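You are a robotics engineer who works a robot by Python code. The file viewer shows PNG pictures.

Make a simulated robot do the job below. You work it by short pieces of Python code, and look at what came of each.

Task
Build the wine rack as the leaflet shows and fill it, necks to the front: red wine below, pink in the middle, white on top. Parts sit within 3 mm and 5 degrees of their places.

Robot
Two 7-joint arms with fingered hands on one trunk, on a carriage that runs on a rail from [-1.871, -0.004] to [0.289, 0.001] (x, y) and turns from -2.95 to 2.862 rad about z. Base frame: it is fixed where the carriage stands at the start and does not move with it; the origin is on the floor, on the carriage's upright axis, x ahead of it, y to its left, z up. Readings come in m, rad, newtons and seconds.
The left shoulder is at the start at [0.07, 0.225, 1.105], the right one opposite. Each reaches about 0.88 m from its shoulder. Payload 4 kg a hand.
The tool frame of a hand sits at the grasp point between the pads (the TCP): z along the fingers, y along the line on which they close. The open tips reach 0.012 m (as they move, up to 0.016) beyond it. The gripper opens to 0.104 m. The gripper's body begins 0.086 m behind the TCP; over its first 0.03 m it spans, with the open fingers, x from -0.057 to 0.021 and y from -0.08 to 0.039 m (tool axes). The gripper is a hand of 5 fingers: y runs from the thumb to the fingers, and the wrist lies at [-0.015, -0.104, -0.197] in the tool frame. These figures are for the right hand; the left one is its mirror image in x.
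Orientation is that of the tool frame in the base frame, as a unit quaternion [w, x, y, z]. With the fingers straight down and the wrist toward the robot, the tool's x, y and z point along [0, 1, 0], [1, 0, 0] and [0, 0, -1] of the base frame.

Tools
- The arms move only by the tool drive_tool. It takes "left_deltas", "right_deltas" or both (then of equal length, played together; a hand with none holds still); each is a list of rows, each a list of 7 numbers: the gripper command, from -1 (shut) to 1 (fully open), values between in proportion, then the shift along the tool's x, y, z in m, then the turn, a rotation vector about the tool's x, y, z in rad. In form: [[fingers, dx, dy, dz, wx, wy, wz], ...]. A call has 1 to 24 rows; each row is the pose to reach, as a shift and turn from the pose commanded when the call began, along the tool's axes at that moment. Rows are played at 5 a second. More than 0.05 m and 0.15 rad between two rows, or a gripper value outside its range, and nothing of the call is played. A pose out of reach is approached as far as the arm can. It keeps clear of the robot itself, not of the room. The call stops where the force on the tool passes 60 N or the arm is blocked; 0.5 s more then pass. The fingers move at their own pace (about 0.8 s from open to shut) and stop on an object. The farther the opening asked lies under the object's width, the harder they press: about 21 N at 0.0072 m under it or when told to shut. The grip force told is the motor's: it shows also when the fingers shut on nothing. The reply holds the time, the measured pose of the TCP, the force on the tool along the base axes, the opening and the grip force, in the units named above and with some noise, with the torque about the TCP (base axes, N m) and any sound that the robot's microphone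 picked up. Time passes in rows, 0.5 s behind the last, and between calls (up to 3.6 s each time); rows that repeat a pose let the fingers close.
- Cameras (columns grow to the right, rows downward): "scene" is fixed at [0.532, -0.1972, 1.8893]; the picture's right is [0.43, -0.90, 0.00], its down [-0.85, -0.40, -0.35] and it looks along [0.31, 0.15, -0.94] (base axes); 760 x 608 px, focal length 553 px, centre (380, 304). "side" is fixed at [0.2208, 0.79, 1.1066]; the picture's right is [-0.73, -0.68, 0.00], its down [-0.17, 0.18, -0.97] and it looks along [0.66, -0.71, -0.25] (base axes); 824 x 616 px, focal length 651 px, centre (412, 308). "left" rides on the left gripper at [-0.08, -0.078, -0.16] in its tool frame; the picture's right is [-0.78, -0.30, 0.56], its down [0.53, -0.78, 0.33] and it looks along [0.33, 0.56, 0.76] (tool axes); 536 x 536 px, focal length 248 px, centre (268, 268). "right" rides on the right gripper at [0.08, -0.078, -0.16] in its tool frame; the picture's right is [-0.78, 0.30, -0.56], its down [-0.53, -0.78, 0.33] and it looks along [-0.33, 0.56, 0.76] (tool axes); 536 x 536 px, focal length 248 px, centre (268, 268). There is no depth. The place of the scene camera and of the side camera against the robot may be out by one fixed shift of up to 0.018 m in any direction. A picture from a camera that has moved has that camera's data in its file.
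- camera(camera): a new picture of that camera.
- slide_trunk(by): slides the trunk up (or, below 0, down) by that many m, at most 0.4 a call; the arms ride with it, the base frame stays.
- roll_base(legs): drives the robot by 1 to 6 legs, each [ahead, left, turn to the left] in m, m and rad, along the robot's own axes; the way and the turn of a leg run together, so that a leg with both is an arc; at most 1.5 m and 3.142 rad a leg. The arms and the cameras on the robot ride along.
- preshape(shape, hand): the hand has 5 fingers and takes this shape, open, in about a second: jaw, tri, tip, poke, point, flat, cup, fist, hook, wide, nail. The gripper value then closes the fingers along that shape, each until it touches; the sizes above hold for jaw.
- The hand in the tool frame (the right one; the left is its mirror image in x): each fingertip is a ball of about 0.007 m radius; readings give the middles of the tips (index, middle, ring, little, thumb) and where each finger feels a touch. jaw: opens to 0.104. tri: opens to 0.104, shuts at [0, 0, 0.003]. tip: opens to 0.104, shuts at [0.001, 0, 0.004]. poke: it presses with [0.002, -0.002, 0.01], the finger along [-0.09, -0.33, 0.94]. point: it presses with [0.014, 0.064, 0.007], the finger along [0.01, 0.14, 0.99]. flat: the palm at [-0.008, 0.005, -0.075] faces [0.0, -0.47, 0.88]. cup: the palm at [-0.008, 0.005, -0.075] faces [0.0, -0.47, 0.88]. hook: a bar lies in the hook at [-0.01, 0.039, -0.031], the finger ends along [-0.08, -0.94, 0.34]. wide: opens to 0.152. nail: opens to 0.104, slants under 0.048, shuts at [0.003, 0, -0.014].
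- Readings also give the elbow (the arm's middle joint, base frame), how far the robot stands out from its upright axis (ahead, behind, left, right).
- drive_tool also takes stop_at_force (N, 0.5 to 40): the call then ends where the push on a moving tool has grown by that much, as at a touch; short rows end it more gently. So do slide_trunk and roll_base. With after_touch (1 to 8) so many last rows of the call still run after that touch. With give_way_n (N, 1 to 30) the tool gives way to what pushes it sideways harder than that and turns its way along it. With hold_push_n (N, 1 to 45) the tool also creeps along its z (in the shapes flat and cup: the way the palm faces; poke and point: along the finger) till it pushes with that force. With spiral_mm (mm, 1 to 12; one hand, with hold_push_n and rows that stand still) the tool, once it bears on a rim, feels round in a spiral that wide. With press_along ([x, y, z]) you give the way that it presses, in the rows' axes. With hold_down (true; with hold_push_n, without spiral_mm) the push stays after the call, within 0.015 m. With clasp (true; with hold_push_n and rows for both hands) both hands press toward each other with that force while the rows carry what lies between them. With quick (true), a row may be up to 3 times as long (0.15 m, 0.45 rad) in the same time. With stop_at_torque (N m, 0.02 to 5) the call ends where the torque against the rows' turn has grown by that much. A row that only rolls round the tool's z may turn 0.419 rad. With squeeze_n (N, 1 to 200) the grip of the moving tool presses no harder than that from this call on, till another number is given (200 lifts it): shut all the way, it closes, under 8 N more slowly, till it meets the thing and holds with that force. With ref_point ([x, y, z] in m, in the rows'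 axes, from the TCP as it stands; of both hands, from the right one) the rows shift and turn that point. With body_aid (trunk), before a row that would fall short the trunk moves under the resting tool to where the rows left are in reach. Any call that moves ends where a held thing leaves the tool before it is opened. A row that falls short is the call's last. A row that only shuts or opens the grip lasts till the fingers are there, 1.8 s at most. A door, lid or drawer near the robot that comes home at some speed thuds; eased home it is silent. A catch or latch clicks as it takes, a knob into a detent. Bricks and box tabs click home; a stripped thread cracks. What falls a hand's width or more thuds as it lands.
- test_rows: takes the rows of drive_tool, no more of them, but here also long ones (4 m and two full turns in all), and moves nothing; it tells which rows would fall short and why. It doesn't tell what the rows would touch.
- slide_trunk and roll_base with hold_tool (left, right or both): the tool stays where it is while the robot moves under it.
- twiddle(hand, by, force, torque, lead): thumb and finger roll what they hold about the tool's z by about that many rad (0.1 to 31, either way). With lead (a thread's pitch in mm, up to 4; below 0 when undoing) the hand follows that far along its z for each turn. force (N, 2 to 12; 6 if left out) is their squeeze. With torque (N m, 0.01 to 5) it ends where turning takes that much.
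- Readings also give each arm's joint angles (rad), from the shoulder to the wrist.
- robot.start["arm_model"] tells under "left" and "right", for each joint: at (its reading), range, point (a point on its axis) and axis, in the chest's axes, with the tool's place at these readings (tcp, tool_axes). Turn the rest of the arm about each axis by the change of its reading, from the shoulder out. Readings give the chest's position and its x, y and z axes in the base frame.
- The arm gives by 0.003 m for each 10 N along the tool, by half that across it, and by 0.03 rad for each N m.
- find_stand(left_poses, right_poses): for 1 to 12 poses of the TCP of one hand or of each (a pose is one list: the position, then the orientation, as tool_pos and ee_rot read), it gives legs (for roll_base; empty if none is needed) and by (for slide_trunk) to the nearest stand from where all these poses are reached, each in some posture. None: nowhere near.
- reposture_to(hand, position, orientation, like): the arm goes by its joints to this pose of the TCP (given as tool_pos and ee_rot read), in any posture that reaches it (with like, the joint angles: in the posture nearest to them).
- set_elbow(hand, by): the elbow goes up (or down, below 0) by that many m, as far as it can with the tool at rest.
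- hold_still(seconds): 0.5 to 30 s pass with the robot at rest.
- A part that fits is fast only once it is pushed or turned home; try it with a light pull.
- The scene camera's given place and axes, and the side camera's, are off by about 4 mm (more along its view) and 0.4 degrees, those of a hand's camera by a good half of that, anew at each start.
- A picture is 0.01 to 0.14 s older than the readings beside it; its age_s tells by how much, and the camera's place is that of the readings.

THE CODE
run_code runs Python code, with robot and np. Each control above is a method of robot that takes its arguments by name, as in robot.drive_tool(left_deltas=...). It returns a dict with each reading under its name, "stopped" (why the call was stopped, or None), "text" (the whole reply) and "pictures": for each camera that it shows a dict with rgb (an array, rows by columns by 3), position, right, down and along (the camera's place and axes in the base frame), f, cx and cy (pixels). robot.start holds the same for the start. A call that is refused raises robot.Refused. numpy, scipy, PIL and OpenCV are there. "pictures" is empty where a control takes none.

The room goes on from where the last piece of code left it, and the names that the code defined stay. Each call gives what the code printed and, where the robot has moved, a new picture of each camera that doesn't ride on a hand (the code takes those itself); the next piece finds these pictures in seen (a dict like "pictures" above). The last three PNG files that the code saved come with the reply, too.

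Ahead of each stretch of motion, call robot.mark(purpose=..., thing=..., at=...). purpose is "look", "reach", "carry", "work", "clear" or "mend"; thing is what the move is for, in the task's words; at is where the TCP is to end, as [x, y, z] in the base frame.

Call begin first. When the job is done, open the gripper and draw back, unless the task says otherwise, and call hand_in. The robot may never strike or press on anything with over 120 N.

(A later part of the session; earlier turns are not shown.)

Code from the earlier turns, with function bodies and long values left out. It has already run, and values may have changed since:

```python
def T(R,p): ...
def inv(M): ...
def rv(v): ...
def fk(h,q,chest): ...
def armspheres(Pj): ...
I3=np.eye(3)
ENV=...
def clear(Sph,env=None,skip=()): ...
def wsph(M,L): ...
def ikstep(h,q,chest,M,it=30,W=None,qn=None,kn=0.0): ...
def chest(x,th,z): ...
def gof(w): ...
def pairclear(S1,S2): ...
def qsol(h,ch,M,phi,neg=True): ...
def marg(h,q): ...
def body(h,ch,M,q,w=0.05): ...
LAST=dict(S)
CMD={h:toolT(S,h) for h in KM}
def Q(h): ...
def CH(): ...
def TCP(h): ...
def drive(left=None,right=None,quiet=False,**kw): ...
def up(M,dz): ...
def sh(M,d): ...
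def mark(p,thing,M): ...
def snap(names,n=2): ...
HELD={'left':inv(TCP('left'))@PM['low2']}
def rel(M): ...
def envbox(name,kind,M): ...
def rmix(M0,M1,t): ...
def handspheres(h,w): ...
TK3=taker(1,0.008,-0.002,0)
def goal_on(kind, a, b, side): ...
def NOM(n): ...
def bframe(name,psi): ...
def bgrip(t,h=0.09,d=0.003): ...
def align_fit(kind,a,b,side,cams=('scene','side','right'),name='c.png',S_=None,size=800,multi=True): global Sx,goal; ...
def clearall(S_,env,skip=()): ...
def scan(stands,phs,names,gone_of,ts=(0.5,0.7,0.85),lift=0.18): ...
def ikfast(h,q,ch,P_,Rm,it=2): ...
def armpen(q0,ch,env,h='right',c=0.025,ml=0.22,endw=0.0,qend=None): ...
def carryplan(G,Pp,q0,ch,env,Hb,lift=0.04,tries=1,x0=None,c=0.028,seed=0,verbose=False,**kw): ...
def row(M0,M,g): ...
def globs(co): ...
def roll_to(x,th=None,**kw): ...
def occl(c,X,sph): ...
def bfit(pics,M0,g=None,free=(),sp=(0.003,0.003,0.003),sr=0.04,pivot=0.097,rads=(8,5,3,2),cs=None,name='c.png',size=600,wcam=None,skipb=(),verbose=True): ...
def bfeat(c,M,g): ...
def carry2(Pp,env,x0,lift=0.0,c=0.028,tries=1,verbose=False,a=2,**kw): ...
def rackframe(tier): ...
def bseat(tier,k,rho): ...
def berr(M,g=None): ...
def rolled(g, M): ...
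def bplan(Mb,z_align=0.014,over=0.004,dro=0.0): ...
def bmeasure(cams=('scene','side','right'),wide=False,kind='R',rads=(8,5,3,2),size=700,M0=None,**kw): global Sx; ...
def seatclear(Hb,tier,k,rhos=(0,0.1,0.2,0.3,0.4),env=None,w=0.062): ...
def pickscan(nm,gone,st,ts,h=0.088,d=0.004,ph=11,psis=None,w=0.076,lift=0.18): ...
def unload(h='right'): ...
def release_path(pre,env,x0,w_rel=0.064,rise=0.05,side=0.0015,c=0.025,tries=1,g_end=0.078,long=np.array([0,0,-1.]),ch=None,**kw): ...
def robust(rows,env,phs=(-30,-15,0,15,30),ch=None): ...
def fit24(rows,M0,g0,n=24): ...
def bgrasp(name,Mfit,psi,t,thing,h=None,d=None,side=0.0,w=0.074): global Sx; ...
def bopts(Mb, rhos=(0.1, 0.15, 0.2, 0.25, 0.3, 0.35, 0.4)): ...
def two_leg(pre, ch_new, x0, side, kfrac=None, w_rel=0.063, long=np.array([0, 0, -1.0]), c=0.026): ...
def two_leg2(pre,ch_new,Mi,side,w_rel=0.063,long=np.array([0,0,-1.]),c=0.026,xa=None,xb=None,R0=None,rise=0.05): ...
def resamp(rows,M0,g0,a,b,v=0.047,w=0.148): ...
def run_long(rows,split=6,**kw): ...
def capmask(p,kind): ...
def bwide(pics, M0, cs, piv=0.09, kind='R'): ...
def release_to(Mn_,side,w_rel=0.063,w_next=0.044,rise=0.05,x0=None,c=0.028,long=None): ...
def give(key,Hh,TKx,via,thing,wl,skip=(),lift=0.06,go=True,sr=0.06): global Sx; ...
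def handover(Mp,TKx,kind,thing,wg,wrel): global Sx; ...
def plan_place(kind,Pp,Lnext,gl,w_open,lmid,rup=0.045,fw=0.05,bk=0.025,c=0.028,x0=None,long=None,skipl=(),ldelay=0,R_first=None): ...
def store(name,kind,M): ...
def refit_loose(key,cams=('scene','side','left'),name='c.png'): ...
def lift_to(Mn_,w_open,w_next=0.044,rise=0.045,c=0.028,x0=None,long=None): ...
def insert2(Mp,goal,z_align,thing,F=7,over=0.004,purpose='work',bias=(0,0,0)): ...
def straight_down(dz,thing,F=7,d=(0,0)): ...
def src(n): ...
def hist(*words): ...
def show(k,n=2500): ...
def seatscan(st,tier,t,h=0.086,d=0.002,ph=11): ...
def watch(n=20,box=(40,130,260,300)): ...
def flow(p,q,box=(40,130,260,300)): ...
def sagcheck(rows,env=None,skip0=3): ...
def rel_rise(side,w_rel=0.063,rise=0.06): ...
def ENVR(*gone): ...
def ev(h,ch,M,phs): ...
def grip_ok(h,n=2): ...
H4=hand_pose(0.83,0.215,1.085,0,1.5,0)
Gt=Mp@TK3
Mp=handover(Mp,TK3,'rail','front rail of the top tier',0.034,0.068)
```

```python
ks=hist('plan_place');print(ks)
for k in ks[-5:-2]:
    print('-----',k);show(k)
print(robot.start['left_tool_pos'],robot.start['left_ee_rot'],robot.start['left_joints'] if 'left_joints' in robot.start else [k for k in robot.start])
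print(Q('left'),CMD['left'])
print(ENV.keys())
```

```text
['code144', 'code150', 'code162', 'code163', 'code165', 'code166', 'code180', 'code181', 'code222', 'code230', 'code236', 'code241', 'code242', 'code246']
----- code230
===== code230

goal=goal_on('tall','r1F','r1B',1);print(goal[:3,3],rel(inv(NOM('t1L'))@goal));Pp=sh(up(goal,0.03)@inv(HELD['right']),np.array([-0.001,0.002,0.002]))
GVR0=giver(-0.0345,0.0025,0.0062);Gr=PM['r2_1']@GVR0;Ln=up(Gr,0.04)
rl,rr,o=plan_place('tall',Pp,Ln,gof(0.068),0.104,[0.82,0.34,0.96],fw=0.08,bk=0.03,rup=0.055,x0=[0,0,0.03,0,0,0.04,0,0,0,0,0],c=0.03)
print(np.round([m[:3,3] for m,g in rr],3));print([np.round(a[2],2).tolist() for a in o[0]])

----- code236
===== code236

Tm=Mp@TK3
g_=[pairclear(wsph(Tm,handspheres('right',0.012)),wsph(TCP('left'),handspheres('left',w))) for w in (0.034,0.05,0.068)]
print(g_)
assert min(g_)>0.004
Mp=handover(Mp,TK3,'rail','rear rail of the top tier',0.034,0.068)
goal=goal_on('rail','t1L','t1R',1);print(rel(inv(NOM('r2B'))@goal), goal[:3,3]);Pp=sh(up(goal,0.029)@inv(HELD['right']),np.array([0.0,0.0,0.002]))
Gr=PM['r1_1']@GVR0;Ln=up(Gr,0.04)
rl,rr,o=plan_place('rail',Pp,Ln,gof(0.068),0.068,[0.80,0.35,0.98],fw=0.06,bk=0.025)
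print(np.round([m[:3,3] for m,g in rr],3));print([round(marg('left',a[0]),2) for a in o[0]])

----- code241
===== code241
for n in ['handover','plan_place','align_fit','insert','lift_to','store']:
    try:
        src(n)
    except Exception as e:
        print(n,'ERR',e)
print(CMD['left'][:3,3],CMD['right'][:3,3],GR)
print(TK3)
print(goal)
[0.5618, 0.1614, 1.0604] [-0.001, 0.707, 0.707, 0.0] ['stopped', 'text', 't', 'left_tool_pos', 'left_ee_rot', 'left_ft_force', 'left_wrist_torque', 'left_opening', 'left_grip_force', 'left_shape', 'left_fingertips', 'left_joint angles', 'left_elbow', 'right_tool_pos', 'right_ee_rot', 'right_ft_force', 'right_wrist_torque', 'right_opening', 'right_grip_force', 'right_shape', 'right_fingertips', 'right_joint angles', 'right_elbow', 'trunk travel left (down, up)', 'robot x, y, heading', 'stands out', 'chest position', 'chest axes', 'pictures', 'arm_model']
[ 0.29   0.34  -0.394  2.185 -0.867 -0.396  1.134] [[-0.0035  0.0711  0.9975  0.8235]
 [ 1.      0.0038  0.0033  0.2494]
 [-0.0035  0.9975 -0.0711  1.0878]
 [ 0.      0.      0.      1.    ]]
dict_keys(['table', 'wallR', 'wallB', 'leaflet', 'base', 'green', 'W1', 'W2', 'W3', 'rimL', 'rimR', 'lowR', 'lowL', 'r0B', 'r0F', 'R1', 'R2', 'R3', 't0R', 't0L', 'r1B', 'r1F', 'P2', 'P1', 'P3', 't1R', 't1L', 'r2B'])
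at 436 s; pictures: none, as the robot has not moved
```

```python
import inspect
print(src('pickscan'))
goal=goal_on('rail','t1L','t1R',-1);print(goal[:3,3],rel(inv(NOM('r2F'))@goal))
envbox('r2F','rail',goal)
for st in [(0.2814,0.227,1.1126),(0.2,0.55,1.1126),(0.2,0.3,1.1126),(0.2,0.55,1.2),(0.2,0.3,1.2),(0.2814,0.227,1.2),(0.2,0.04,1.15)]:
    print('=====',st)
    for t in (0.6,0.75,0.9): seatscan(st,2,t,h=0.085,d=0.001,ph=25)
    for nm,gone in(('W1',()),('W3',('W1',)),('W2',('W1','W3'))):
        pickscan(nm,gone,st,(0.6,0.75,0.9),h=0.085,d=0.001,ph=25)
ENV.pop('r2F');
```

```text
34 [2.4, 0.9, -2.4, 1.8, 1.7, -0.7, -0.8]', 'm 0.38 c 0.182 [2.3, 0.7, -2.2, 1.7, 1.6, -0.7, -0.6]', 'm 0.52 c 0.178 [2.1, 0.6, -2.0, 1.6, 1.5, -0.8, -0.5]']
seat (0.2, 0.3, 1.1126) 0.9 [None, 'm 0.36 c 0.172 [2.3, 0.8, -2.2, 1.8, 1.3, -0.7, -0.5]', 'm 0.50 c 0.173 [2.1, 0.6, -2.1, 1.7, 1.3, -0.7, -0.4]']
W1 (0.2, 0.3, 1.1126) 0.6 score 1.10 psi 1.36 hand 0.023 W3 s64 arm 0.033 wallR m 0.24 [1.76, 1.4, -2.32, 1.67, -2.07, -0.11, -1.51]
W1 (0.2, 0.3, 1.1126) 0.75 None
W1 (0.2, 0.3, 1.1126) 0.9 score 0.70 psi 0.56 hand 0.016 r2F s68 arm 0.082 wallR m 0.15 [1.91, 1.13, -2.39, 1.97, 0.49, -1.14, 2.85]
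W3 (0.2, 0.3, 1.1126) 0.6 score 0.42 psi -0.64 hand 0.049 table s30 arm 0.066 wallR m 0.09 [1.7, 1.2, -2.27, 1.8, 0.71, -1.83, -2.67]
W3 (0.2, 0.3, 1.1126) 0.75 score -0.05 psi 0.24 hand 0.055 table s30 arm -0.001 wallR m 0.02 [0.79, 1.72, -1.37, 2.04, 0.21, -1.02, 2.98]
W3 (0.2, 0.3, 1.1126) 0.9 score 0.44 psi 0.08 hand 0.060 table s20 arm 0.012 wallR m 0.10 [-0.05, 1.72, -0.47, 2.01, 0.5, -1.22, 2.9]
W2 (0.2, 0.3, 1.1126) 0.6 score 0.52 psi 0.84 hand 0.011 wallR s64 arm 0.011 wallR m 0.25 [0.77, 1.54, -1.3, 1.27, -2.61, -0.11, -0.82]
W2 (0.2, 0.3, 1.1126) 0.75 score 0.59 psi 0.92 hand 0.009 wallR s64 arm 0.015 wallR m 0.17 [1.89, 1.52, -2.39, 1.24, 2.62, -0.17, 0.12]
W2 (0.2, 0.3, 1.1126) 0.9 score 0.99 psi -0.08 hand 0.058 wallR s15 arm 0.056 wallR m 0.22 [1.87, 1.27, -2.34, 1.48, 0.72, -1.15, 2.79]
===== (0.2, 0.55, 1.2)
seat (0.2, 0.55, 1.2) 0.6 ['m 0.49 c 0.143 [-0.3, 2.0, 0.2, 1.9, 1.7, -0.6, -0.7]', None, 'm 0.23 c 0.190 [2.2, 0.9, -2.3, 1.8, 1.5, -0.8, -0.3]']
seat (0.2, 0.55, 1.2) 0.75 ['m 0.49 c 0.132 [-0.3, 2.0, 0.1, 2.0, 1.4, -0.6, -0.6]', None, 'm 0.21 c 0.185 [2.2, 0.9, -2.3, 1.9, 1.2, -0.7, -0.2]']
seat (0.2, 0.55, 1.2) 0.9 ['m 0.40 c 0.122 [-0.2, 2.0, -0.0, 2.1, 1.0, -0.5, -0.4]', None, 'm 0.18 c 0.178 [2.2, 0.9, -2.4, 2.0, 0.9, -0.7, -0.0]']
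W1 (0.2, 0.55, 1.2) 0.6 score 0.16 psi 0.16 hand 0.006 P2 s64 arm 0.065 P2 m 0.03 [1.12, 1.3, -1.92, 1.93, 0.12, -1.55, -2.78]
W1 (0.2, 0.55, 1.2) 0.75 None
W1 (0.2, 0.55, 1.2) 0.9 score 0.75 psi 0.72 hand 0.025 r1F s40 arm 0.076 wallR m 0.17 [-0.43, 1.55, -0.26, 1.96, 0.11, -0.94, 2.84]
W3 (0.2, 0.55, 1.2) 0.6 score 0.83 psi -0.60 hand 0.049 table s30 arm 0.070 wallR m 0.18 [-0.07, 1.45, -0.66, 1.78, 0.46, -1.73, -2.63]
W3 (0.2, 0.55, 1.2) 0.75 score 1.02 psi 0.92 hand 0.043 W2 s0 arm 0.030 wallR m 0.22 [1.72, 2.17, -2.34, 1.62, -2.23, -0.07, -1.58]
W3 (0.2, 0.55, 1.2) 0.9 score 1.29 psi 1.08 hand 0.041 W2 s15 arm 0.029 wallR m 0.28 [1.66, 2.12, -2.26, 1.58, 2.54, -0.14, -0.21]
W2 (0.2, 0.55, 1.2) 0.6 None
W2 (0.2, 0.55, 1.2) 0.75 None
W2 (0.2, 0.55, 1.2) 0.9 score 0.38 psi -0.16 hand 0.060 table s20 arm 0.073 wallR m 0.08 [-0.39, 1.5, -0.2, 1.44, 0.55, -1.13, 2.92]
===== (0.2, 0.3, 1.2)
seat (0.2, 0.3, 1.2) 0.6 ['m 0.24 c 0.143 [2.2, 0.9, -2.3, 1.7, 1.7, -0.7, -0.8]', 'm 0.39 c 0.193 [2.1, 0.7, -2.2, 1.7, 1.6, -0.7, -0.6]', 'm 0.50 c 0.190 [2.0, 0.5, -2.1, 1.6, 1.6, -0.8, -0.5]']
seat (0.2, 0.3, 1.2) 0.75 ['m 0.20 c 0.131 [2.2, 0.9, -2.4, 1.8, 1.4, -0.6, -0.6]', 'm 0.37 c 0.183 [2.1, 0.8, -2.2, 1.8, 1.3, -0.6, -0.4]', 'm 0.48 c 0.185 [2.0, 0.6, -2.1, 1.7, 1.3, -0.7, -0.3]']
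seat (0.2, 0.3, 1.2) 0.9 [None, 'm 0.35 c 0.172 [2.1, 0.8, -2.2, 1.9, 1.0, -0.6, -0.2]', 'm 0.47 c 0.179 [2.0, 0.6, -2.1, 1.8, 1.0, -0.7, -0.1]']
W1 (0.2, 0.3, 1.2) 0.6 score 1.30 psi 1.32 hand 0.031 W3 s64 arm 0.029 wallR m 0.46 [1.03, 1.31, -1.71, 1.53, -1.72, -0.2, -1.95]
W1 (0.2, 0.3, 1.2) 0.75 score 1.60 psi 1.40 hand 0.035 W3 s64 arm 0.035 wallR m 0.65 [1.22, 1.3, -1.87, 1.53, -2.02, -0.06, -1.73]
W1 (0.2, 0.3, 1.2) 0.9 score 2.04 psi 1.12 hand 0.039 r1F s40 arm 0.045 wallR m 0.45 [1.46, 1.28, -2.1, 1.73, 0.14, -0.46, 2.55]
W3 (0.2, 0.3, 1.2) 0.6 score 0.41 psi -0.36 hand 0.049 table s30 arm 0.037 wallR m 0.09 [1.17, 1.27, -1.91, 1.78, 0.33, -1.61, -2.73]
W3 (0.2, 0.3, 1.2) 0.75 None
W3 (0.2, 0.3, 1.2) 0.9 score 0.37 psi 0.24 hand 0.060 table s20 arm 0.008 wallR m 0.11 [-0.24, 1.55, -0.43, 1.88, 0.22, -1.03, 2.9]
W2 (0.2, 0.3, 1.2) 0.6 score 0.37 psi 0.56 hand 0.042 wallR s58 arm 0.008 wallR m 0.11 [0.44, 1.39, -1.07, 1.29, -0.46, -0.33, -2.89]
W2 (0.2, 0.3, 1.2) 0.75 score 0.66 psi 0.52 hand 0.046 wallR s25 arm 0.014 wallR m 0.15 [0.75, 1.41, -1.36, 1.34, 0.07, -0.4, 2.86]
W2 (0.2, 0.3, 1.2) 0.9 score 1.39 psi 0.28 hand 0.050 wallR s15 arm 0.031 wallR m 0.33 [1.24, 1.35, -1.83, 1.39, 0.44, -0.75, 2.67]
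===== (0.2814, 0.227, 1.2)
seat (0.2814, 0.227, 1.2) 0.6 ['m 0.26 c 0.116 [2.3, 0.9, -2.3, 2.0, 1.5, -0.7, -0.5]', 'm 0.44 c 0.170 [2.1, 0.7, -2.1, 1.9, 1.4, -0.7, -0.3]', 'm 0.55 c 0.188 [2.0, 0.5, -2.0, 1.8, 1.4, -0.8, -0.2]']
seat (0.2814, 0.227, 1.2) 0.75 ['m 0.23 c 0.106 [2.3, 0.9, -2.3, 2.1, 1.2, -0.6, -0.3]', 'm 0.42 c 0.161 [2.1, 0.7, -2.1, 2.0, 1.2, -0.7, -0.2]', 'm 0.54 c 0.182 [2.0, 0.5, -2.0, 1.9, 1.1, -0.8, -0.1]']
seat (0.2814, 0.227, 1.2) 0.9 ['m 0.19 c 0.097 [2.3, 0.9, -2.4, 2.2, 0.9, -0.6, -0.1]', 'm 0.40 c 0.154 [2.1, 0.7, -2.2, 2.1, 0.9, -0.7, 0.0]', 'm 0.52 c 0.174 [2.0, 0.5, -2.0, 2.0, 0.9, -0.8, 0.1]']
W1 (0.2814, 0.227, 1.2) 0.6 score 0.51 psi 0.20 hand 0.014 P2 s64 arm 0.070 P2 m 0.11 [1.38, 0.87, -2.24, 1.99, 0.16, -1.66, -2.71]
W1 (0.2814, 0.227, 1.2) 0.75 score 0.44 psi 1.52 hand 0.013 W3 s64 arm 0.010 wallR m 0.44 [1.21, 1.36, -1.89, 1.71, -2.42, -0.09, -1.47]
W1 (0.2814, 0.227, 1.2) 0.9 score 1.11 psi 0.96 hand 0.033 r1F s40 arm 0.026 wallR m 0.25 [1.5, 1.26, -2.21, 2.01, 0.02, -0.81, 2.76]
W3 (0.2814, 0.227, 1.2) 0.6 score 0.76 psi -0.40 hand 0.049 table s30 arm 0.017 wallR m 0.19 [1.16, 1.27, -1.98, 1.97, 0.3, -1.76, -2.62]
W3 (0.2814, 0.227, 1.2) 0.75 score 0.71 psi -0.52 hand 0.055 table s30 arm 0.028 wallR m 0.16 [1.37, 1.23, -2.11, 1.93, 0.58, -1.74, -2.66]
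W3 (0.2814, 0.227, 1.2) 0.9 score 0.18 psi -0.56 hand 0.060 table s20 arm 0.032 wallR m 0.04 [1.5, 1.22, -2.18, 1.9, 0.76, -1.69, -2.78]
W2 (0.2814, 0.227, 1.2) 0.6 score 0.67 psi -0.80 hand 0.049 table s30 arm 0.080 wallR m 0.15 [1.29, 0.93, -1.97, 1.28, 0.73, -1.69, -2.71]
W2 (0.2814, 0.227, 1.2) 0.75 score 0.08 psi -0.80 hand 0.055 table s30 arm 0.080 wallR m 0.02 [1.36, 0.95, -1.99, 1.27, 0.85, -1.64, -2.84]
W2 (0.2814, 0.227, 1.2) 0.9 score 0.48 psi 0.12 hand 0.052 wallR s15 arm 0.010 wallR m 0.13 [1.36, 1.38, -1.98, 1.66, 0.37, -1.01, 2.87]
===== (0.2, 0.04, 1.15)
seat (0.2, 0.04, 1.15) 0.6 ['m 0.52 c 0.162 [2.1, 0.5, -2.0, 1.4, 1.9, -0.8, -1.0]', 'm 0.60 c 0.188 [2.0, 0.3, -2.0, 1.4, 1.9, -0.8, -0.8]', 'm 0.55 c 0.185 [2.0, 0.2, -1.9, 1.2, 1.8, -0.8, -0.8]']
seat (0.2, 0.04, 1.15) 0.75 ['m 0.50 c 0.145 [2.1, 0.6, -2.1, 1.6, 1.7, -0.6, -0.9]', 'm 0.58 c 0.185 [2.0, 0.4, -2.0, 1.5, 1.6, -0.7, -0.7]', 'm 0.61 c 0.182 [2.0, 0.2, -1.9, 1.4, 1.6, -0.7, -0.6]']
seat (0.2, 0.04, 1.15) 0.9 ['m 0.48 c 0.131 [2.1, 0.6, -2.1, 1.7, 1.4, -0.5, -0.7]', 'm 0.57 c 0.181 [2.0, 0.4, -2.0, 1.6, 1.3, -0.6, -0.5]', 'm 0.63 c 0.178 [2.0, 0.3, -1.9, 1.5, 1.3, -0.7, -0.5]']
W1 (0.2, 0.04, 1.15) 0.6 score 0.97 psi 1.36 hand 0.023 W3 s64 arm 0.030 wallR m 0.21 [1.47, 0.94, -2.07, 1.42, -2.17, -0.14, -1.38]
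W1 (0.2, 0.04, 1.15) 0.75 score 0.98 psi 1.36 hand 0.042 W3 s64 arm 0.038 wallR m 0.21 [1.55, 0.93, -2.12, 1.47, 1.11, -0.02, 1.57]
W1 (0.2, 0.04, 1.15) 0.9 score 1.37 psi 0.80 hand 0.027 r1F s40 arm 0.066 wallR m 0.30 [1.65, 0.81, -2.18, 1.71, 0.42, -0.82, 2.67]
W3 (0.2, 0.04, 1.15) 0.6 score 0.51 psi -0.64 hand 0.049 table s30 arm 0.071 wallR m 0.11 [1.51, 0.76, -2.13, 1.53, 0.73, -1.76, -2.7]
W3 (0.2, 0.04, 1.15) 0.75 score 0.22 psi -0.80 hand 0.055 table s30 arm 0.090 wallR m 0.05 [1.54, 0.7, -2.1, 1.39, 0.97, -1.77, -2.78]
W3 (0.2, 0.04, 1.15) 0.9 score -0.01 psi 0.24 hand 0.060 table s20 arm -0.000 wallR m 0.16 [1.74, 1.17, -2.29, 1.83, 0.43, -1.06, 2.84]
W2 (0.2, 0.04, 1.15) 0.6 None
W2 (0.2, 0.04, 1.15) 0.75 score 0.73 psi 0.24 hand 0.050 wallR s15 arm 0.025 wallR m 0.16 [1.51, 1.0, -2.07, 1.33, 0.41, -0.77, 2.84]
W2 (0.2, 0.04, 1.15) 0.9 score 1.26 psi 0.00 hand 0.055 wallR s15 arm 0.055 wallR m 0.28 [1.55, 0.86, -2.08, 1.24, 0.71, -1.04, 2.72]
at 436 s; pictures: none, as the robot has not moved
```

```python
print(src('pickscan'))
envW={'W':('bottle',T(I3,[0,0,0]),None)}
for t in (0.6,0.7,0.75,0.8,0.85,0.9,1.0):
    for h in (0.085,0.095,0.105):
        G=bgrip(t,h,0.001);d=clearall(wsph(G,handspheres('right',0.057)),envW)
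        print(t,h,'rest %.1f s%d'%(d[50:].min()*1000,50+d[50:].argmin()),'thumb base',np.round(d[45:50]*1000).tolist(),end=' | ')
    print()
ks=hist('bgrasp');print(ks)
```

```text
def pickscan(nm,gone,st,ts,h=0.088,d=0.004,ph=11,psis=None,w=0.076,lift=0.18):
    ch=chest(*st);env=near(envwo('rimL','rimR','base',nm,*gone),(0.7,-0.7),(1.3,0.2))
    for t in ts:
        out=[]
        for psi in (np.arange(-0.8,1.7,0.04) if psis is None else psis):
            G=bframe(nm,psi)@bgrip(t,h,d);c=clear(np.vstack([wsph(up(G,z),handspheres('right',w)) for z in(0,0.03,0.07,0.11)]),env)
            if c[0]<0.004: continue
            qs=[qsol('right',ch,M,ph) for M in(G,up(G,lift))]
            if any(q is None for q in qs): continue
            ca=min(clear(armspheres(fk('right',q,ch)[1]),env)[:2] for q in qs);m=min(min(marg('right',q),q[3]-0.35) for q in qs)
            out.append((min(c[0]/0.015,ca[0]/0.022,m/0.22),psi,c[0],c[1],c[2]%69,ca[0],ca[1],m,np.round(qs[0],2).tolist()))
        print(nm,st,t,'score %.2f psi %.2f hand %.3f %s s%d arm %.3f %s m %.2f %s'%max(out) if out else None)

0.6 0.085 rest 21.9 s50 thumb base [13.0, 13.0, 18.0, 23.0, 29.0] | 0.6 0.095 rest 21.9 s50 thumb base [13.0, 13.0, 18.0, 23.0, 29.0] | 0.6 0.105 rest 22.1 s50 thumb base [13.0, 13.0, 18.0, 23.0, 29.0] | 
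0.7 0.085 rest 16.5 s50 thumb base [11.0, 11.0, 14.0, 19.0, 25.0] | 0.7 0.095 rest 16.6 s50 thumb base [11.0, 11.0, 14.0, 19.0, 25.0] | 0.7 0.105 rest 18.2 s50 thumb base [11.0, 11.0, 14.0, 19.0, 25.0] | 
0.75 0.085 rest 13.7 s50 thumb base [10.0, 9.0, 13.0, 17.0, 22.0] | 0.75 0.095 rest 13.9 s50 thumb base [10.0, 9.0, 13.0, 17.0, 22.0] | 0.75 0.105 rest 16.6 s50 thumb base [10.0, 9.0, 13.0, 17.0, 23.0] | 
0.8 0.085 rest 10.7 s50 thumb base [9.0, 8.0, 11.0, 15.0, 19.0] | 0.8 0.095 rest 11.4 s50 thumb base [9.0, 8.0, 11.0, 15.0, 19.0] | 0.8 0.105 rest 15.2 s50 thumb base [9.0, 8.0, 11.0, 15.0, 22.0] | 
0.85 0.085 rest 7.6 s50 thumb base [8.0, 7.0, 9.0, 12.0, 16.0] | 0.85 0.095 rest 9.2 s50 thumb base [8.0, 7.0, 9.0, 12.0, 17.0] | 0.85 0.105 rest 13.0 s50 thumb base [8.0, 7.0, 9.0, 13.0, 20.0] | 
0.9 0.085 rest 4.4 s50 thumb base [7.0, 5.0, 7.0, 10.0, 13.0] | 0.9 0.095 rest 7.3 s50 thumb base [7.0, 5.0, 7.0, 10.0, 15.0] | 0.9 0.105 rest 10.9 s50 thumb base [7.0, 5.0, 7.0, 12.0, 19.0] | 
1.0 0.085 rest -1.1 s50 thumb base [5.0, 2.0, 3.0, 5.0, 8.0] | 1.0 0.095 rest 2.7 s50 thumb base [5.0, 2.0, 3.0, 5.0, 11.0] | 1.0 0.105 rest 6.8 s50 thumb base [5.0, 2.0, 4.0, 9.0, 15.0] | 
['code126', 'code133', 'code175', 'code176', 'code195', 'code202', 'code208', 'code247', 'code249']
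at 436 s; pictures: none, as the robot has not moved
```

```python
import time
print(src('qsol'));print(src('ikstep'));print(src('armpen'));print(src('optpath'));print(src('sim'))
t0=time.time();ch=chest(0.2,0.3,1.2);G=bframe('W1',0.9)@bgrip(0.8,0.085,0.001)
for i in range(10): q=qsol('right',ch,G,15)
print((time.time()-t0)/10,LAST['trunk travel left (down, up)'])
```

```text
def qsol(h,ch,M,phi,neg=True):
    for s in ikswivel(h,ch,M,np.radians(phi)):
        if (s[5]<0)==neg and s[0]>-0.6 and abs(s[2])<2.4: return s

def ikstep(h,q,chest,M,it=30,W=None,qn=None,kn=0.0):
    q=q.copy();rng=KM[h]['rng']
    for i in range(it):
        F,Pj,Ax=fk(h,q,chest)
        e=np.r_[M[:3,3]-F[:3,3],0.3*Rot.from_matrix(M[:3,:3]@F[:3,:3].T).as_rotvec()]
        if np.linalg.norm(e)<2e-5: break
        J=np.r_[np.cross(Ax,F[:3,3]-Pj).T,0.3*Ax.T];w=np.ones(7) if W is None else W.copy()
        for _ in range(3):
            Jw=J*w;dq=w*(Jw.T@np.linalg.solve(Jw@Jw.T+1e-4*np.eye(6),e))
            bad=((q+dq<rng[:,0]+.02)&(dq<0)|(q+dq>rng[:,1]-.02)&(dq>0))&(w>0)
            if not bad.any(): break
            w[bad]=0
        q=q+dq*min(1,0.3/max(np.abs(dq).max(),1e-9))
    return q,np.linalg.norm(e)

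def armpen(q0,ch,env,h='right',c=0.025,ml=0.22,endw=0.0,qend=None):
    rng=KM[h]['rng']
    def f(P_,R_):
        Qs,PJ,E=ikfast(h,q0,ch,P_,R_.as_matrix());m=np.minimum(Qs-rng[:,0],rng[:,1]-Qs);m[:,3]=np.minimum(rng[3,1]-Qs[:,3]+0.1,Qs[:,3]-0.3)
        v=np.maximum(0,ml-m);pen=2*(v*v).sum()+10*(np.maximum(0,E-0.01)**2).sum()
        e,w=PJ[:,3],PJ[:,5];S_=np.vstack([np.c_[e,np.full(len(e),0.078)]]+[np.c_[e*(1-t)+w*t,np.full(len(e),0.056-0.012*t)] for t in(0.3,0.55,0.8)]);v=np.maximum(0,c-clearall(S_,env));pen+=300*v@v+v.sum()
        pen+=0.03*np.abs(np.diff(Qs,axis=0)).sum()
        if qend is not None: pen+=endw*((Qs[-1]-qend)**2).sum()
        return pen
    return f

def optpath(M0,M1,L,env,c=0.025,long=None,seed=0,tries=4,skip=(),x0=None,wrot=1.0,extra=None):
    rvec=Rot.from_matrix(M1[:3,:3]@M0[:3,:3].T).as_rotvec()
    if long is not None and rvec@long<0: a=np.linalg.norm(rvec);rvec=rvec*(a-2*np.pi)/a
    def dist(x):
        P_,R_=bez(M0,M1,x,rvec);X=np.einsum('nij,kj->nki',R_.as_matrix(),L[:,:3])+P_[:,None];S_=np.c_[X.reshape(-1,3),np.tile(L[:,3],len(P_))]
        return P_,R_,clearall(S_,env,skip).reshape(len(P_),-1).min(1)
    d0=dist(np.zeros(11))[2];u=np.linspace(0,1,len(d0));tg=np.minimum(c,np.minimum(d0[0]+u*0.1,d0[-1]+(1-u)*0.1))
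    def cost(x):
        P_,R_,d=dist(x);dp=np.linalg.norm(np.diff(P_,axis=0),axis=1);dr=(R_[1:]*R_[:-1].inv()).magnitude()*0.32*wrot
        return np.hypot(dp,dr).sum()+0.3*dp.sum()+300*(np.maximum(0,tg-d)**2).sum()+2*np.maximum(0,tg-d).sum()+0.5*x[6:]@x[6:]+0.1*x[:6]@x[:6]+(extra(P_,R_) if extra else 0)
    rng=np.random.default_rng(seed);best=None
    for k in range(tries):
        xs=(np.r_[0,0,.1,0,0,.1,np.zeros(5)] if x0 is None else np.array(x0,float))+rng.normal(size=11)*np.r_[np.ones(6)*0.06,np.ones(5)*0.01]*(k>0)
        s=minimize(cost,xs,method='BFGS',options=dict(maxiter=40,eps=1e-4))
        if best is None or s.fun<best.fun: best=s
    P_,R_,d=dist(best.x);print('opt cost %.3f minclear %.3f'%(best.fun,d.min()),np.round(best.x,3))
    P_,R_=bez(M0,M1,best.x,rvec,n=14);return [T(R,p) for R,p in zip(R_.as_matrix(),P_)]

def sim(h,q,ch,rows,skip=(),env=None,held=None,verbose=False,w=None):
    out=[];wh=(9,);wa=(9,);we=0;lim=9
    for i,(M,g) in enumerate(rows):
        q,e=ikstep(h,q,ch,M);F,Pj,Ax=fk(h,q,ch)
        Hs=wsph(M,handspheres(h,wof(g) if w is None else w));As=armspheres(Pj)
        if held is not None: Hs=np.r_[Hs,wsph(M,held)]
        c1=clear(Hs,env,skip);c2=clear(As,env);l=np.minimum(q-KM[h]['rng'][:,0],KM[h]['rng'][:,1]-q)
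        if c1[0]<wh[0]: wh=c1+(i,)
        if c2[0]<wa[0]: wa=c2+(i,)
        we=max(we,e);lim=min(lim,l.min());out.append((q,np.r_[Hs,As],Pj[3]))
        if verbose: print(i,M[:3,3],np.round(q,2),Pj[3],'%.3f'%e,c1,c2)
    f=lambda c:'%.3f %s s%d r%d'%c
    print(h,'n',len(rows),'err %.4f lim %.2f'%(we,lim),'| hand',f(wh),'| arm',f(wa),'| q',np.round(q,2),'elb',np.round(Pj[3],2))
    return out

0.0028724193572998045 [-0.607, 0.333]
at 436 s; pictures: none, as the robot has not moved
```

```python
envbox('r2F','rail',goal)
TS=(0.74,0.84);PS=np.arange(-0.6,1.5,0.1)
HC={}
for nm,gone in(('W1',()),('W3',('W1',)),('W2',('W1',)),('W3b',('W1','W2')),('W2b',('W1','W3'))):
    n0=nm[:2];env=ENVR(n0,*gone)
    for t in TS:
        for psi in PS:
            G=bframe(n0,psi)@bgrip(t,0.085,0.001);c=clear(np.vstack([wsph(up(G,z),handspheres('right',0.076)) for z in(0,0.03,0.07,0.11)]),env)
            HC[nm,t,round(psi,2)]=c[0]
def pscore(n0,ch,t,psi,env,phs=(0,20)):
    G=bframe(n0,psi)@bgrip(t,0.085,0.001);s=[]
    for ph in phs:
        qs=[qsol('right',ch,M,ph) for M in(G,up(G,0.2))]
        if any(q is None for q in qs): s.append(-1);continue
        ca=min(clear(armspheres(fk('right',q,ch)[1]),env)[0] for q in qs);m=min(min(marg('right',q),q[3]-0.35) for q in qs)
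        s.append(min(ca/0.03,m/0.22))
    return s
RES={};t0=time.time();env0=ENVR('W1','W2','W3')
for x in (0.12,0.2,0.28):
  for th in (0.04,0.227,0.4,0.55):
    for z in (1.11,1.2):
        ch=chest(x,th,z)
        for n0 in('W1','W2','W3'):
            for t in TS:
                for psi in PS:
                    if max(HC.get((k,t,round(psi,2)),-1) for k in(n0,n0+'b'))<0.01: continue
                    RES[x,th,z,n0,t,round(psi,2)]=pscore(n0,ch,t,psi,env0,(15,))
print(time.time()-t0)
ENV.pop('r2F')
for x in (0.12,0.2,0.28):
  for th in (0.04,0.227,0.4,0.55):
    for z in (1.11,1.2):
        s=''
        for nm in('W1','W3','W2'):
            c=[(min(v[0],HC[nm,k[4],k[5]]/0.015),k[4],k[5]) for k,v in RES.items() if k[:4]==(x,th,z,nm)]
            s+=' %s %.2f t%.2f p%.1f |'%((nm,)+max(c))
        print(x,th,z,s)
```

```text
13.165563583374023
0.12 0.04 1.11  W1 2.67 t0.84 p1.4 | W3 0.96 t0.84 p-0.0 | W2 0.74 t0.84 p0.8 |
0.12 0.04 1.2  W1 2.47 t0.84 p1.3 | W3 0.72 t0.84 p0.1 | W2 0.29 t0.84 p0.7 |
0.12 0.227 1.11  W1 1.71 t0.84 p0.8 | W3 0.85 t0.84 p-0.0 | W2 0.95 t0.84 p0.9 |
0.12 0.227 1.2  W1 2.16 t0.84 p1.4 | W3 0.43 t0.84 p-0.0 | W2 0.74 t0.84 p0.8 |
0.12 0.4 1.11  W1 2.32 t0.84 p1.4 | W3 0.95 t0.84 p0.1 | W2 0.95 t0.84 p0.9 |
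0.12 0.4 1.2  W1 1.84 t0.74 p1.1 | W3 0.74 t0.84 p0.2 | W2 0.74 t0.84 p0.8 |
0.12 0.55 1.11  W1 2.26 t0.84 p1.0 | W3 1.30 t0.84 p0.1 | W2 0.29 t0.84 p0.7 |
0.12 0.55 1.2  W1 2.40 t0.84 p1.4 | W3 -1.00 t0.84 p1.2 | W2 0.95 t0.84 p0.9 |
0.2 0.04 1.11  W1 1.64 t0.84 p0.7 | W3 0.22 t0.84 p-0.1 | W2 0.34 t0.84 p0.9 |
0.2 0.04 1.2  W1 1.51 t0.84 p0.8 | W3 -0.04 t0.84 p-0.0 | W2 0.12 t0.84 p0.9 |
0.2 0.227 1.11  W1 1.24 t0.84 p0.6 | W3 0.19 t0.84 p-0.1 | W2 0.28 t0.84 p0.9 |
0.2 0.227 1.2  W1 1.22 t0.84 p0.8 | W3 0.04 t0.84 p-0.0 | W2 0.12 t0.84 p0.7 |
0.2 0.4 1.11  W1 1.59 t0.84 p0.7 | W3 0.42 t0.84 p-0.0 | W2 0.65 t0.84 p0.9 |
0.2 0.4 1.2  W1 1.44 t0.84 p0.8 | W3 -1.00 t0.84 p1.2 | W2 0.58 t0.84 p0.9 |
0.2 0.55 1.11  W1 1.69 t0.84 p0.9 | W3 0.94 t0.84 p0.1 | W2 0.95 t0.84 p0.9 |
0.2 0.55 1.2  W1 0.83 t0.84 p0.6 | W3 1.11 t0.84 p1.0 | W2 -0.72 t0.84 p-0.4 |
0.28 0.04 1.11  W1 0.92 t0.84 p0.7 | W3 -0.74 t0.84 p-0.0 | W2 -0.77 t0.84 p0.6 |
0.28 0.04 1.2  W1 0.78 t0.84 p0.7 | W3 0.00 t0.74 p-0.5 | W2 -1.00 t0.84 p0.9 |
0.28 0.227 1.11  W1 0.90 t0.84 p0.7 | W3 -0.52 t0.84 p-0.0 | W2 -0.50 t0.84 p0.6 |
0.28 0.227 1.2  W1 0.34 t0.84 p0.9 | W3 -1.00 t0.84 p1.2 | W2 -0.45 t0.84 p0.6 |
0.28 0.4 1.11  W1 0.72 t0.84 p0.8 | W3 0.51 t0.74 p0.9 | W2 0.13 t0.74 p0.9 |
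0.28 0.4 1.2  W1 0.64 t0.84 p0.9 | W3 0.64 t0.74 p0.8 | W2 -1.00 t0.84 p0.9 |
0.28 0.55 1.11  W1 1.00 t0.84 p1.4 | W3 0.44 t0.84 p-0.0 | W2 0.92 t0.84 p0.9 |
0.28 0.55 1.2  W1 -1.00 t0.84 p1.4 | W3 0.30 t0.84 p1.2 | W2 0.95 t0.84 p0.9 |
at 436 s; pictures: none, as the robot has not moved
```

```python
envbox('r2F','rail',goal);env0=ENVR('W1','W2','W3');t0=time.time()
def sscore(ch,t,phs=(10,25)):
    s=[]
    for k in(-1,0,1):
        M=bseat(2,k,0.26)@bgrip(t,0.085,0.001);b=-1
        for ph in phs:
            qs=[qsol('right',ch,X,ph) for X in(M,up(M,0.05))]
            if any(q is None for q in qs): continue
            b=max(b,min(min(marg('right',q),q[3]-0.35) for q in qs))
        s.append(round(b,2))
    return s
for x in (0.04,0.08,0.12,0.16):
  for th in (0.04,0.227,0.4,0.55):
    for z in (1.05,1.11):
        ch=chest(x,th,z);s=''
        for nm in('W1','W3','W2b'):
            c=[]
            for t in TS:
                for psi in PS:
                    hc=HC[nm,t,round(psi,2)]
                    if hc<0.012: continue
                    v=pscore(nm[:2],ch,t,psi,env0,(5,20));c.append((min(min(v),hc/0.015),t,psi))
            s+=' %s %.2f t%.2f p%.1f |'%((nm,)+max(c))
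        print(x,th,z,s,sscore(ch,0.8))
ENV.pop('r2F');print(time.time()-t0)
```

```text
0.04 0.04 1.05  W1 2.40 t0.74 p1.1 | W3 1.94 t0.84 p0.1 | W2b -1.00 t0.84 p0.9 | [-1, -1, -1]
0.04 0.04 1.11  W1 2.26 t0.84 p1.0 | W3 1.85 t0.84 p0.2 | W2b -1.00 t0.84 p0.9 | [np.float64(-0.06), -1, -1]
0.04 0.227 1.05  W1 1.85 t0.84 p1.4 | W3 1.03 t0.84 p0.4 | W2b 1.24 t0.74 p0.3 | [np.float64(0.31), np.float64(0.17), -1]
0.04 0.227 1.11  W1 1.90 t0.84 p1.3 | W3 0.92 t0.84 p-0.0 | W2b 0.88 t0.74 p0.3 | [np.float64(0.49), np.float64(0.39), np.float64(0.14)]
0.04 0.4 1.05  W1 0.89 t0.74 p0.4 | W3 1.34 t0.74 p0.2 | W2b 1.41 t0.74 p-0.2 | [0.6, np.float64(0.54), np.float64(0.38)]
0.04 0.4 1.11  W1 0.99 t0.84 p0.5 | W3 1.56 t0.84 p0.2 | W2b 1.49 t0.74 p-0.1 | [0.61, np.float64(0.68), np.float64(0.54)]
0.04 0.55 1.05  W1 1.06 t0.74 p1.4 | W3 1.87 t0.84 p0.2 | W2b 2.04 t0.74 p0.5 | [0.36, 0.52, np.float64(0.63)]
0.04 0.55 1.11  W1 2.85 t0.84 p1.3 | W3 1.47 t0.84 p0.7 | W2b 2.44 t0.74 p0.3 | [0.37, 0.54, 0.66]
0.08 0.04 1.05  W1 2.32 t0.84 p1.3 | W3 1.33 t0.84 p-0.0 | W2b 1.56 t0.74 p0.3 | [np.float64(0.29), np.float64(0.1), -1]
0.08 0.04 1.11  W1 2.37 t0.84 p1.3 | W3 1.26 t0.84 p0.1 | W2b 1.25 t0.74 p0.3 | [np.float64(0.48), np.float64(0.34), np.float64(0.01)]
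0.08 0.227 1.05  W1 1.52 t0.84 p0.7 | W3 1.16 t0.84 p-0.0 | W2b 1.70 t0.84 p-0.0 | [np.float64(0.64), np.float64(0.55), np.float64(0.36)]
0.08 0.227 1.11  W1 1.61 t0.84 p0.7 | W3 0.85 t0.84 p0.2 | W2b 1.88 t0.84 p-0.0 | [0.74, np.float64(0.69), np.float64(0.53)]
0.08 0.4 1.05  W1 1.43 t0.84 p1.4 | W3 1.18 t0.84 p0.1 | W2b 1.44 t0.84 p-0.4 | [0.54, 0.67, np.float64(0.67)]
0.08 0.4 1.11  W1 1.84 t0.84 p0.9 | W3 1.07 t0.84 p0.2 | W2b 1.48 t0.74 p0.3 | [0.56, 0.68, 0.76]
0.08 0.55 1.05  W1 2.65 t0.84 p1.3 | W3 1.50 t0.84 p0.1 | W2b 2.83 t0.84 p0.2 | [0.32, 0.46, 0.63]
0.08 0.55 1.11  W1 2.59 t0.74 p1.3 | W3 1.43 t0.84 p0.2 | W2b 2.87 t0.84 p0.3 | [0.39, 0.47, 0.63]
0.12 0.04 1.05  W1 2.10 t0.84 p1.0 | W3 0.88 t0.84 p-0.0 | W2b 2.18 t0.84 p-0.0 | [np.float64(0.62), np.float64(0.51), np.float64(0.29)]
0.12 0.04 1.11  W1 2.15 t0.84 p1.4 | W3 0.71 t0.84 p-0.0 | W2b 2.22 t0.84 p0.1 | [np.float64(0.76), np.float64(0.66), 0.46]
0.12 0.227 1.05  W1 1.44 t0.84 p0.5 | W3 0.63 t0.84 p-0.1 | W2b 1.53 t0.84 p-0.2 | [0.71, np.float64(0.8), np.float64(0.65)]
0.12 0.227 1.11  W1 1.41 t0.84 p0.6 | W3 0.58 t0.84 p-0.0 | W2b 1.50 t0.84 p-0.1 | [0.72, 0.79, np.float64(0.78)]
0.12 0.4 1.05  W1 0.97 t0.84 p0.5 | W3 0.91 t0.84 p-0.0 | W2b 1.37 t0.84 p-0.1 | [0.49, 0.65, 0.76]
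0.12 0.4 1.11  W1 1.89 t0.84 p1.3 | W3 0.58 t0.84 p-0.0 | W2b 1.81 t0.84 p0.3 | [0.49, 0.65, 0.76]
0.12 0.55 1.05  W1 2.19 t0.84 p1.3 | W3 1.23 t0.84 p0.1 | W2b 2.11 t0.84 p0.2 | [0.49, 0.41, 0.61]
0.12 0.55 1.11  W1 1.82 t0.84 p0.8 | W3 1.25 t0.84 p0.2 | W2b 1.97 t0.84 p0.1 | [0.56, 0.41, 0.61]
0.16 0.04 1.05  W1 1.82 t0.84 p0.8 | W3 0.50 t0.84 p-0.1 | W2b 1.89 t0.84 p-0.0 | [0.84, 0.71, 0.51]
0.16 0.04 1.11  W1 1.82 t0.84 p0.8 | W3 0.33 t0.84 p-0.0 | W2b 1.77 t0.84 p0.1 | [0.82, 0.76, 0.56]
0.16 0.227 1.05  W1 1.38 t0.74 p0.8 | W3 -0.15 t0.84 p0.2 | W2b 1.05 t0.84 p-0.3 | [0.69, 0.8, 0.81]
0.16 0.227 1.11  W1 1.04 t0.84 p0.6 | W3 0.31 t0.84 p-0.0 | W2b 0.96 t0.84 p-0.2 | [0.69, 0.79, 0.85]
0.16 0.4 1.05  W1 1.52 t0.84 p0.9 | W3 0.54 t0.84 p-0.0 | W2b 1.45 t0.84 p0.1 | [0.42, 0.63, 0.76]
0.16 0.4 1.11  W1 1.31 t0.74 p1.4 | W3 0.42 t0.84 p0.2 | W2b 1.52 t0.84 p0.1 | [0.43, 0.63, 0.76]
0.16 0.55 1.05  W1 1.82 t0.84 p0.8 | W3 1.01 t0.84 p0.1 | W2b 1.82 t0.84 p0.1 | [0.52, 0.34, 0.6]
0.16 0.55 1.11  W1 0.92 t0.84 p1.2 | W3 1.07 t0.84 p0.2 | W2b 1.52 t0.84 p0.5 | [0.6, 0.36, 0.6]
35.6421320438385
at 436 s; pictures: none, as the robot has not moved
```

```python
goal=goal_on('rail','t1L','t1R',-1);Pp=sh(up(goal,0.029)@inv(HELD['right']),np.array([0.0,0.0,0.002]))
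L0=CMD['left'];ch2=chest(0.07,0.55,CH()[2,3]);X=ch2@inv(CH())
print(LAST['left_elbow'],ENV['green'][1][:3,3],ENV['green'][2],ENV['table'][1][:3,3],ENV['table'][2])
for p in([0.70,0.29,0.90],[0.72,0.30,0.88],[0.74,0.30,0.90],[0.70,0.32,0.93]):
    for pit in(0.3,0.6,0.9):
        Ln=T(rv(np.array([0,pit,0.]))@L0[:3,:3],p);q=Q('left')
        for u in np.linspace(0,1,8)[1:]: q,e=ikstep('left',q,CH(),T(rmix(L0,Ln,u),L0[:3,3]*(1-u)+Ln[:3,3]*u))
        print(p,pit,np.round(q,2),'m %.2f'%marg('left',q),'now',clear(body('left',CH(),Ln,q,0.104)),'later',clear(body('left',ch2,X@Ln,q,0.104)),np.round((X@Ln)[:3,3],2))
```

```text
[0.3849, 0.3617, 0.8039] [1.02 1.3  0.5 ] [0.32 0.63 0.42] [1.02   0.024  0.7082] [0.285 0.598 0.05 ]
[0.7, 0.29, 0.9] 0.3 [-0.43  0.27 -0.04  2.31 -1.05  0.    1.29] m 0.21 now (0.09358487145851954, 'table', 40) later (0.38135274764086974, 'table', 0) [0.37 0.41 0.9 ]
[0.7, 0.29, 0.9] 0.6 [-0.22  0.84 -0.32  2.46 -0.52 -0.65  1.14] m 0.05 now (0.10907046877748125, 'table', 40) later (0.36437510035630605, 'table', 0) [0.37 0.41 0.9 ]
[0.7, 0.29, 0.9] 0.9 [ 0.2   1.06 -0.57  2.49  0.   -0.98  1.06] m 0.02 now (0.12652239675792132, 'table', 40) later (0.3484366814422674, 'table', 0) [0.37 0.41 0.9 ]
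[0.72, 0.3, 0.88] 0.3 [-0.37  0.2  -0.01  2.2  -1.06  0.09  1.27] m 0.31 now (0.06629681448434482, 'table', 40) later (0.35779912942111364, 'table', 0) [0.39 0.42 0.88]
[0.72, 0.3, 0.88] 0.6 [-0.19  0.81 -0.34  2.36 -0.54 -0.58  1.16] m 0.15 now (0.08119535868280386, 'table', 40) later (0.34086773225023015, 'table', 0) [0.39 0.42 0.88]
[0.72, 0.3, 0.88] 0.9 [ 0.15  0.99 -0.52  2.43 -0.   -0.93  1.  ] m 0.08 now (0.09852600610530793, 'table', 40) later (0.32512862473460696, 'table', 0) [0.39 0.42 0.88]
[0.74, 0.3, 0.9] 0.3 [-0.28  0.35 -0.1   2.21 -0.99 -0.08  1.28] m 0.30 now (0.07927589751578129, 'table', 40) later (0.3426707800432885, 'green', 20) [0.41 0.43 0.9 ]
[0.74, 0.3, 0.9] 0.6 [-0.05  0.83 -0.39  2.36 -0.44 -0.65  1.12] m 0.16 now (0.09069081010509492, 'table', 40) later (0.3274171170126836, 'green', 20) [0.41 0.43 0.9 ]
[0.74, 0.3, 0.9] 0.9 [ 0.28  0.97 -0.55  2.4   0.09 -0.98  0.95] m 0.11 now (0.10652202574552136, 'table', 40) later (0.31528662421175513, 'green', 20) [0.41 0.43 0.9 ]
[0.7, 0.32, 0.93] 0.3 [-0.4   0.47 -0.01  2.35 -0.9  -0.13  1.31] m 0.16 now (0.1200160861080723, 'table', 40) later (0.3797606952942982, 'green', 20) [0.36 0.44 0.93]
[0.7, 0.32, 0.93] 0.6 [-0.24  0.98 -0.2   2.49 -0.39 -0.65  1.2 ] m 0.02 now (0.13431310323192036, 'table', 40) later (0.36367927039823983, 'green', 20) [0.36 0.44 0.93]
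[0.7, 0.32, 0.93] 0.9 [ 0.37  1.28 -0.63  2.47  0.14 -0.86  1.2 ] m 0.05 now (0.15131435945046345, 'table', 40) later (0.3503586236094739, 'green', 20) [0.36 0.44 0.93]
at 436 s; pictures: none, as the robot has not moved
```

```python
Ln=T(rv(np.array([0,0.25,0.]))@L0[:3,:3],[0.73,0.31,0.89])
rl,rr,o=plan_place('rail',Pp,Ln,gof(0.09),0.068,[0.745,0.30,1.02],fw=0.06,bk=0.028,R_first=sh(CMD['right'],np.array([0.026,-0.010,0.0])))
print(np.round([m[:3,3] for m,g in rr],3));print(np.round([m[:3,3] for m,g in rl],3));print([round(marg('left',a[0]),2) for a in o[0]])
```

```text
opt cost 0.325 minclear 0.046 [ 0.005  0.007  0.003  0.001  0.004  0.001 -0.    -0.    -0.001  0.004  0.002]
left n 10 err 0.0000 lim 0.17 | hand 0.076 table s40 r9 | arm 0.217 P3 s9 r0 | q [-0.33  0.15  0.04  2.17 -1.03  0.17  1.24] elb [0.2  0.27 0.79]
right n 10 err 0.0000 lim 0.46 | hand 0.014 t1L s71 r9 | arm 0.176 wallR s4 r8 | q [ 2.28  0.67 -2.02  1.97  1.43 -1.24  1.42] elb [ 0.66 -0.35  1.29]
pair [0.026, 0.05, 0.052, 0.055, 0.078, 0.12, 0.164, 0.19, 0.196, 0.199]
test: ['every row is in reach']
part-left [0.026 0.05  0.052 0.055 0.078 0.12  0.164 0.19  0.196 0.199]
env r [46, 47, 52, 54, 56, 57, 56, 39, 22, 13]
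env l [112, 123, 128, 139, 159, 176, 155, 116, 89, 76] True 10
[[ 0.843  0.197  1.083]
 [ 0.857  0.179  1.084]
 [ 0.857  0.144  1.086]
 [ 0.855  0.109  1.088]
 [ 0.852  0.074  1.09 ]
 [ 0.849  0.04   1.091]
 [ 0.846  0.005  1.091]
 [ 0.844 -0.012  1.074]
 [ 0.844 -0.013  1.056]
 [ 0.844 -0.013  1.047]]
[[0.81  0.249 1.089]
 [0.796 0.249 1.09 ]
 [0.79  0.255 1.083]
 [0.78  0.265 1.068]
 [0.764 0.281 1.046]
 [0.747 0.298 1.012]
 [0.738 0.305 0.973]
 [0.732 0.308 0.931]
 [0.731 0.31  0.904]
 [0.73  0.31  0.89 ]]
[0.28, 0.24, 0.22, 0.2, 0.17, 0.17, 0.2, 0.26, 0.31, 0.35]
at 436 s; pictures: scene, side
```

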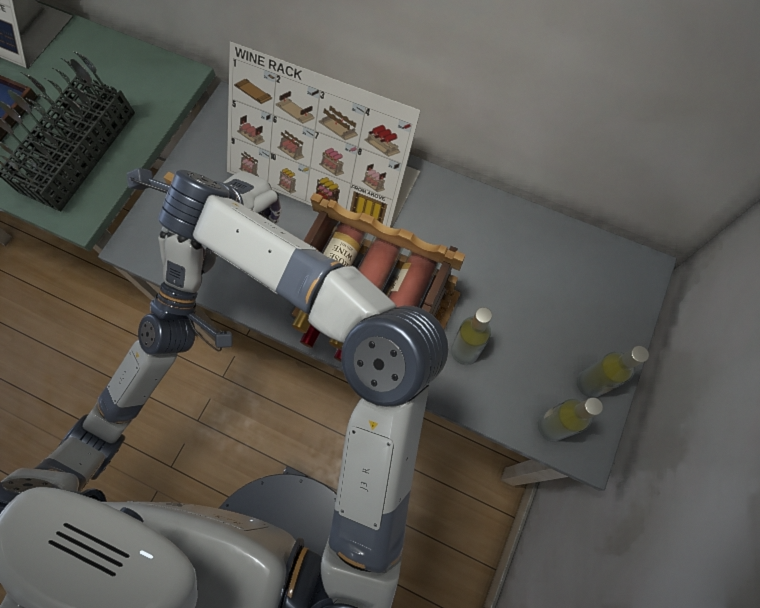

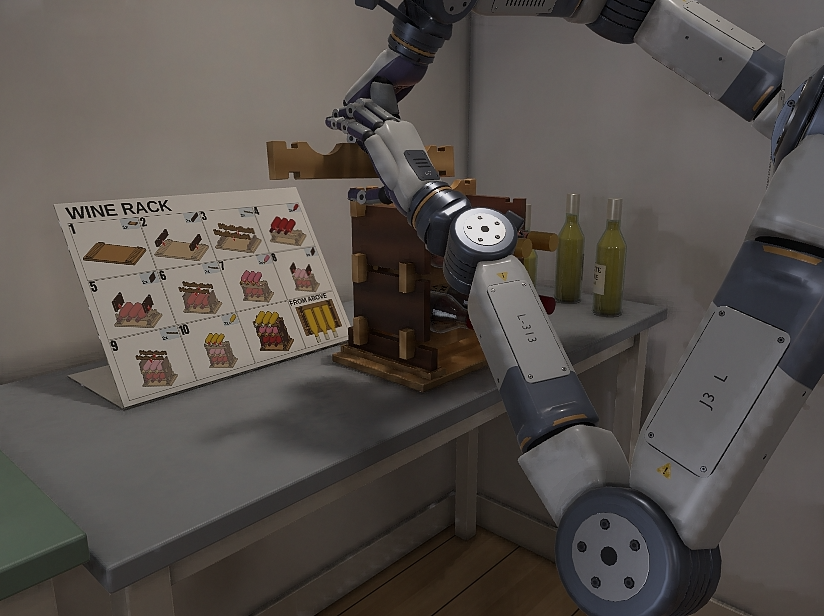

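```python
mark('carry','front rail of the top tier',goal@inv(HELD['right']))
r=drive(left=rl,right=rr)
Sx=snap(('scene','side','right'),n=1)
Mp,g2,Ms,cs=align_fit('rail','t1L','t1R',-1,S_=Sx)
```

```text
t 438.7 stopped: None | base [0.2813, 0.0007, 0.227] z 1.1123
  * right_touch : [[0.0071, 0.0033, 0.0046], [-0.0099, 0.001, 0.0041], [-0.0264, -0.0001, -0.0002], [-0.0423, -0.0007, -0.0118], [0.0002, -0.0126, 0.0033]]
  * left joints allow a turn about the tool's z of : [4.712, -0.524]
  * right joints allow a turn about the tool's z of : [2.269, -3.665]
  left [0.7294, 0.3071, 0.891] err [-0.6 -2.9  1.   9.6 -2.8  7.7] F [0.2, 0.6, 0.4] Tq [0.0, 0.01, 0.0] open 0.0894 grip 0.1 
     q [-0.34  0.16  0.03  2.18 -0.99  0.15  1.19] elb [0.199, 0.2676, 0.7911] sw -76
  right [0.8445, -0.0151, 1.0452] err [ 0.2 -2.1 -2.2 -6.4 -8.   5.8] F [-0.4, 0.0, -1.5] Tq [-0.02, -0.03, -0.03] open 0.004 grip 12.6 
     q [ 2.27  0.67 -2.02  1.98  1.41 -1.25  1.42] elb [0.6591, -0.3497, 1.2858] sw 25
multi [-2.8 -0.4 -0.3 -9.5 -4.8 14.3] [0.82 0.82 0.82 0.82 0.81 0.8  0.48 0.46 0.44]
fit: [(298, 0.18), (625, 0.24), (789, 0.17)]
  obj 0 rail moved [ 0.  -0.1  0.1  0.7 -2.3  0.7] sd [0.1 0.1 0.2 1.7 2.8 1.1]
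  pic shifts [[-0.4, -0.5, -0.3, -0.1, 0.1, -0.0], [-0.3, -0.2, 0.2, 0.0, -0.1, -0.0], [0.0, -0.8, -1.0, -0.3, 0.7, 0.1]]
  in-hand change [ 0.4 -0.3  3.   0.4  0.9  0.5]  part vs goal [ 2.5 28.4  2.8  0.9  1.2  0.9]
fit: [(302, 0.16), (628, 0.25), (787, 0.14)]
  obj 0 rail moved [ 0.2 -0.1 -0.  -0.5  0.4  0.2] sd [0.2 0.2 0.2 1.8 2.8 1.2]
  obj 1 tall moved [ 0.3 -0.2 -0.  -3.9 -0.4  2.1] sd [0.2 0.1 0.3 2.6 3.1 2. ]
  obj 2 tall moved [ 0.1  0.   0.   0.2  4.5 -2.1] sd [0.3 0.4 0.4 8.2 5.  6.1]
  pic shifts [[-0.3, -0.5, -0.3, -0.1, 0.1, -0.0], [-0.3, -0.2, 0.2, -0.0, -0.0, 0.0], [0.3, -1.0, -1.1, -0.5, 1.4, 0.6]]
  t1L vs stored [ 0.3 -0.   0.2 -0.2  0.1  0. ]
  t1R vs stored [ 0.1  0.  -0.   0.  -0.1 -0.3]
  goal moved [ 0.   0.1 -0.3  0.  -0.   0. ]  part vs new goal [ 2.6 28.2  2.9  0.8  1.2  0.9]
  notch offset at t1L [-5.1 -2.8 26.4]
  notch offset at t1R [-0.1 -3.  30.1]
at 439 s; pictures: scene, side, c.png
```

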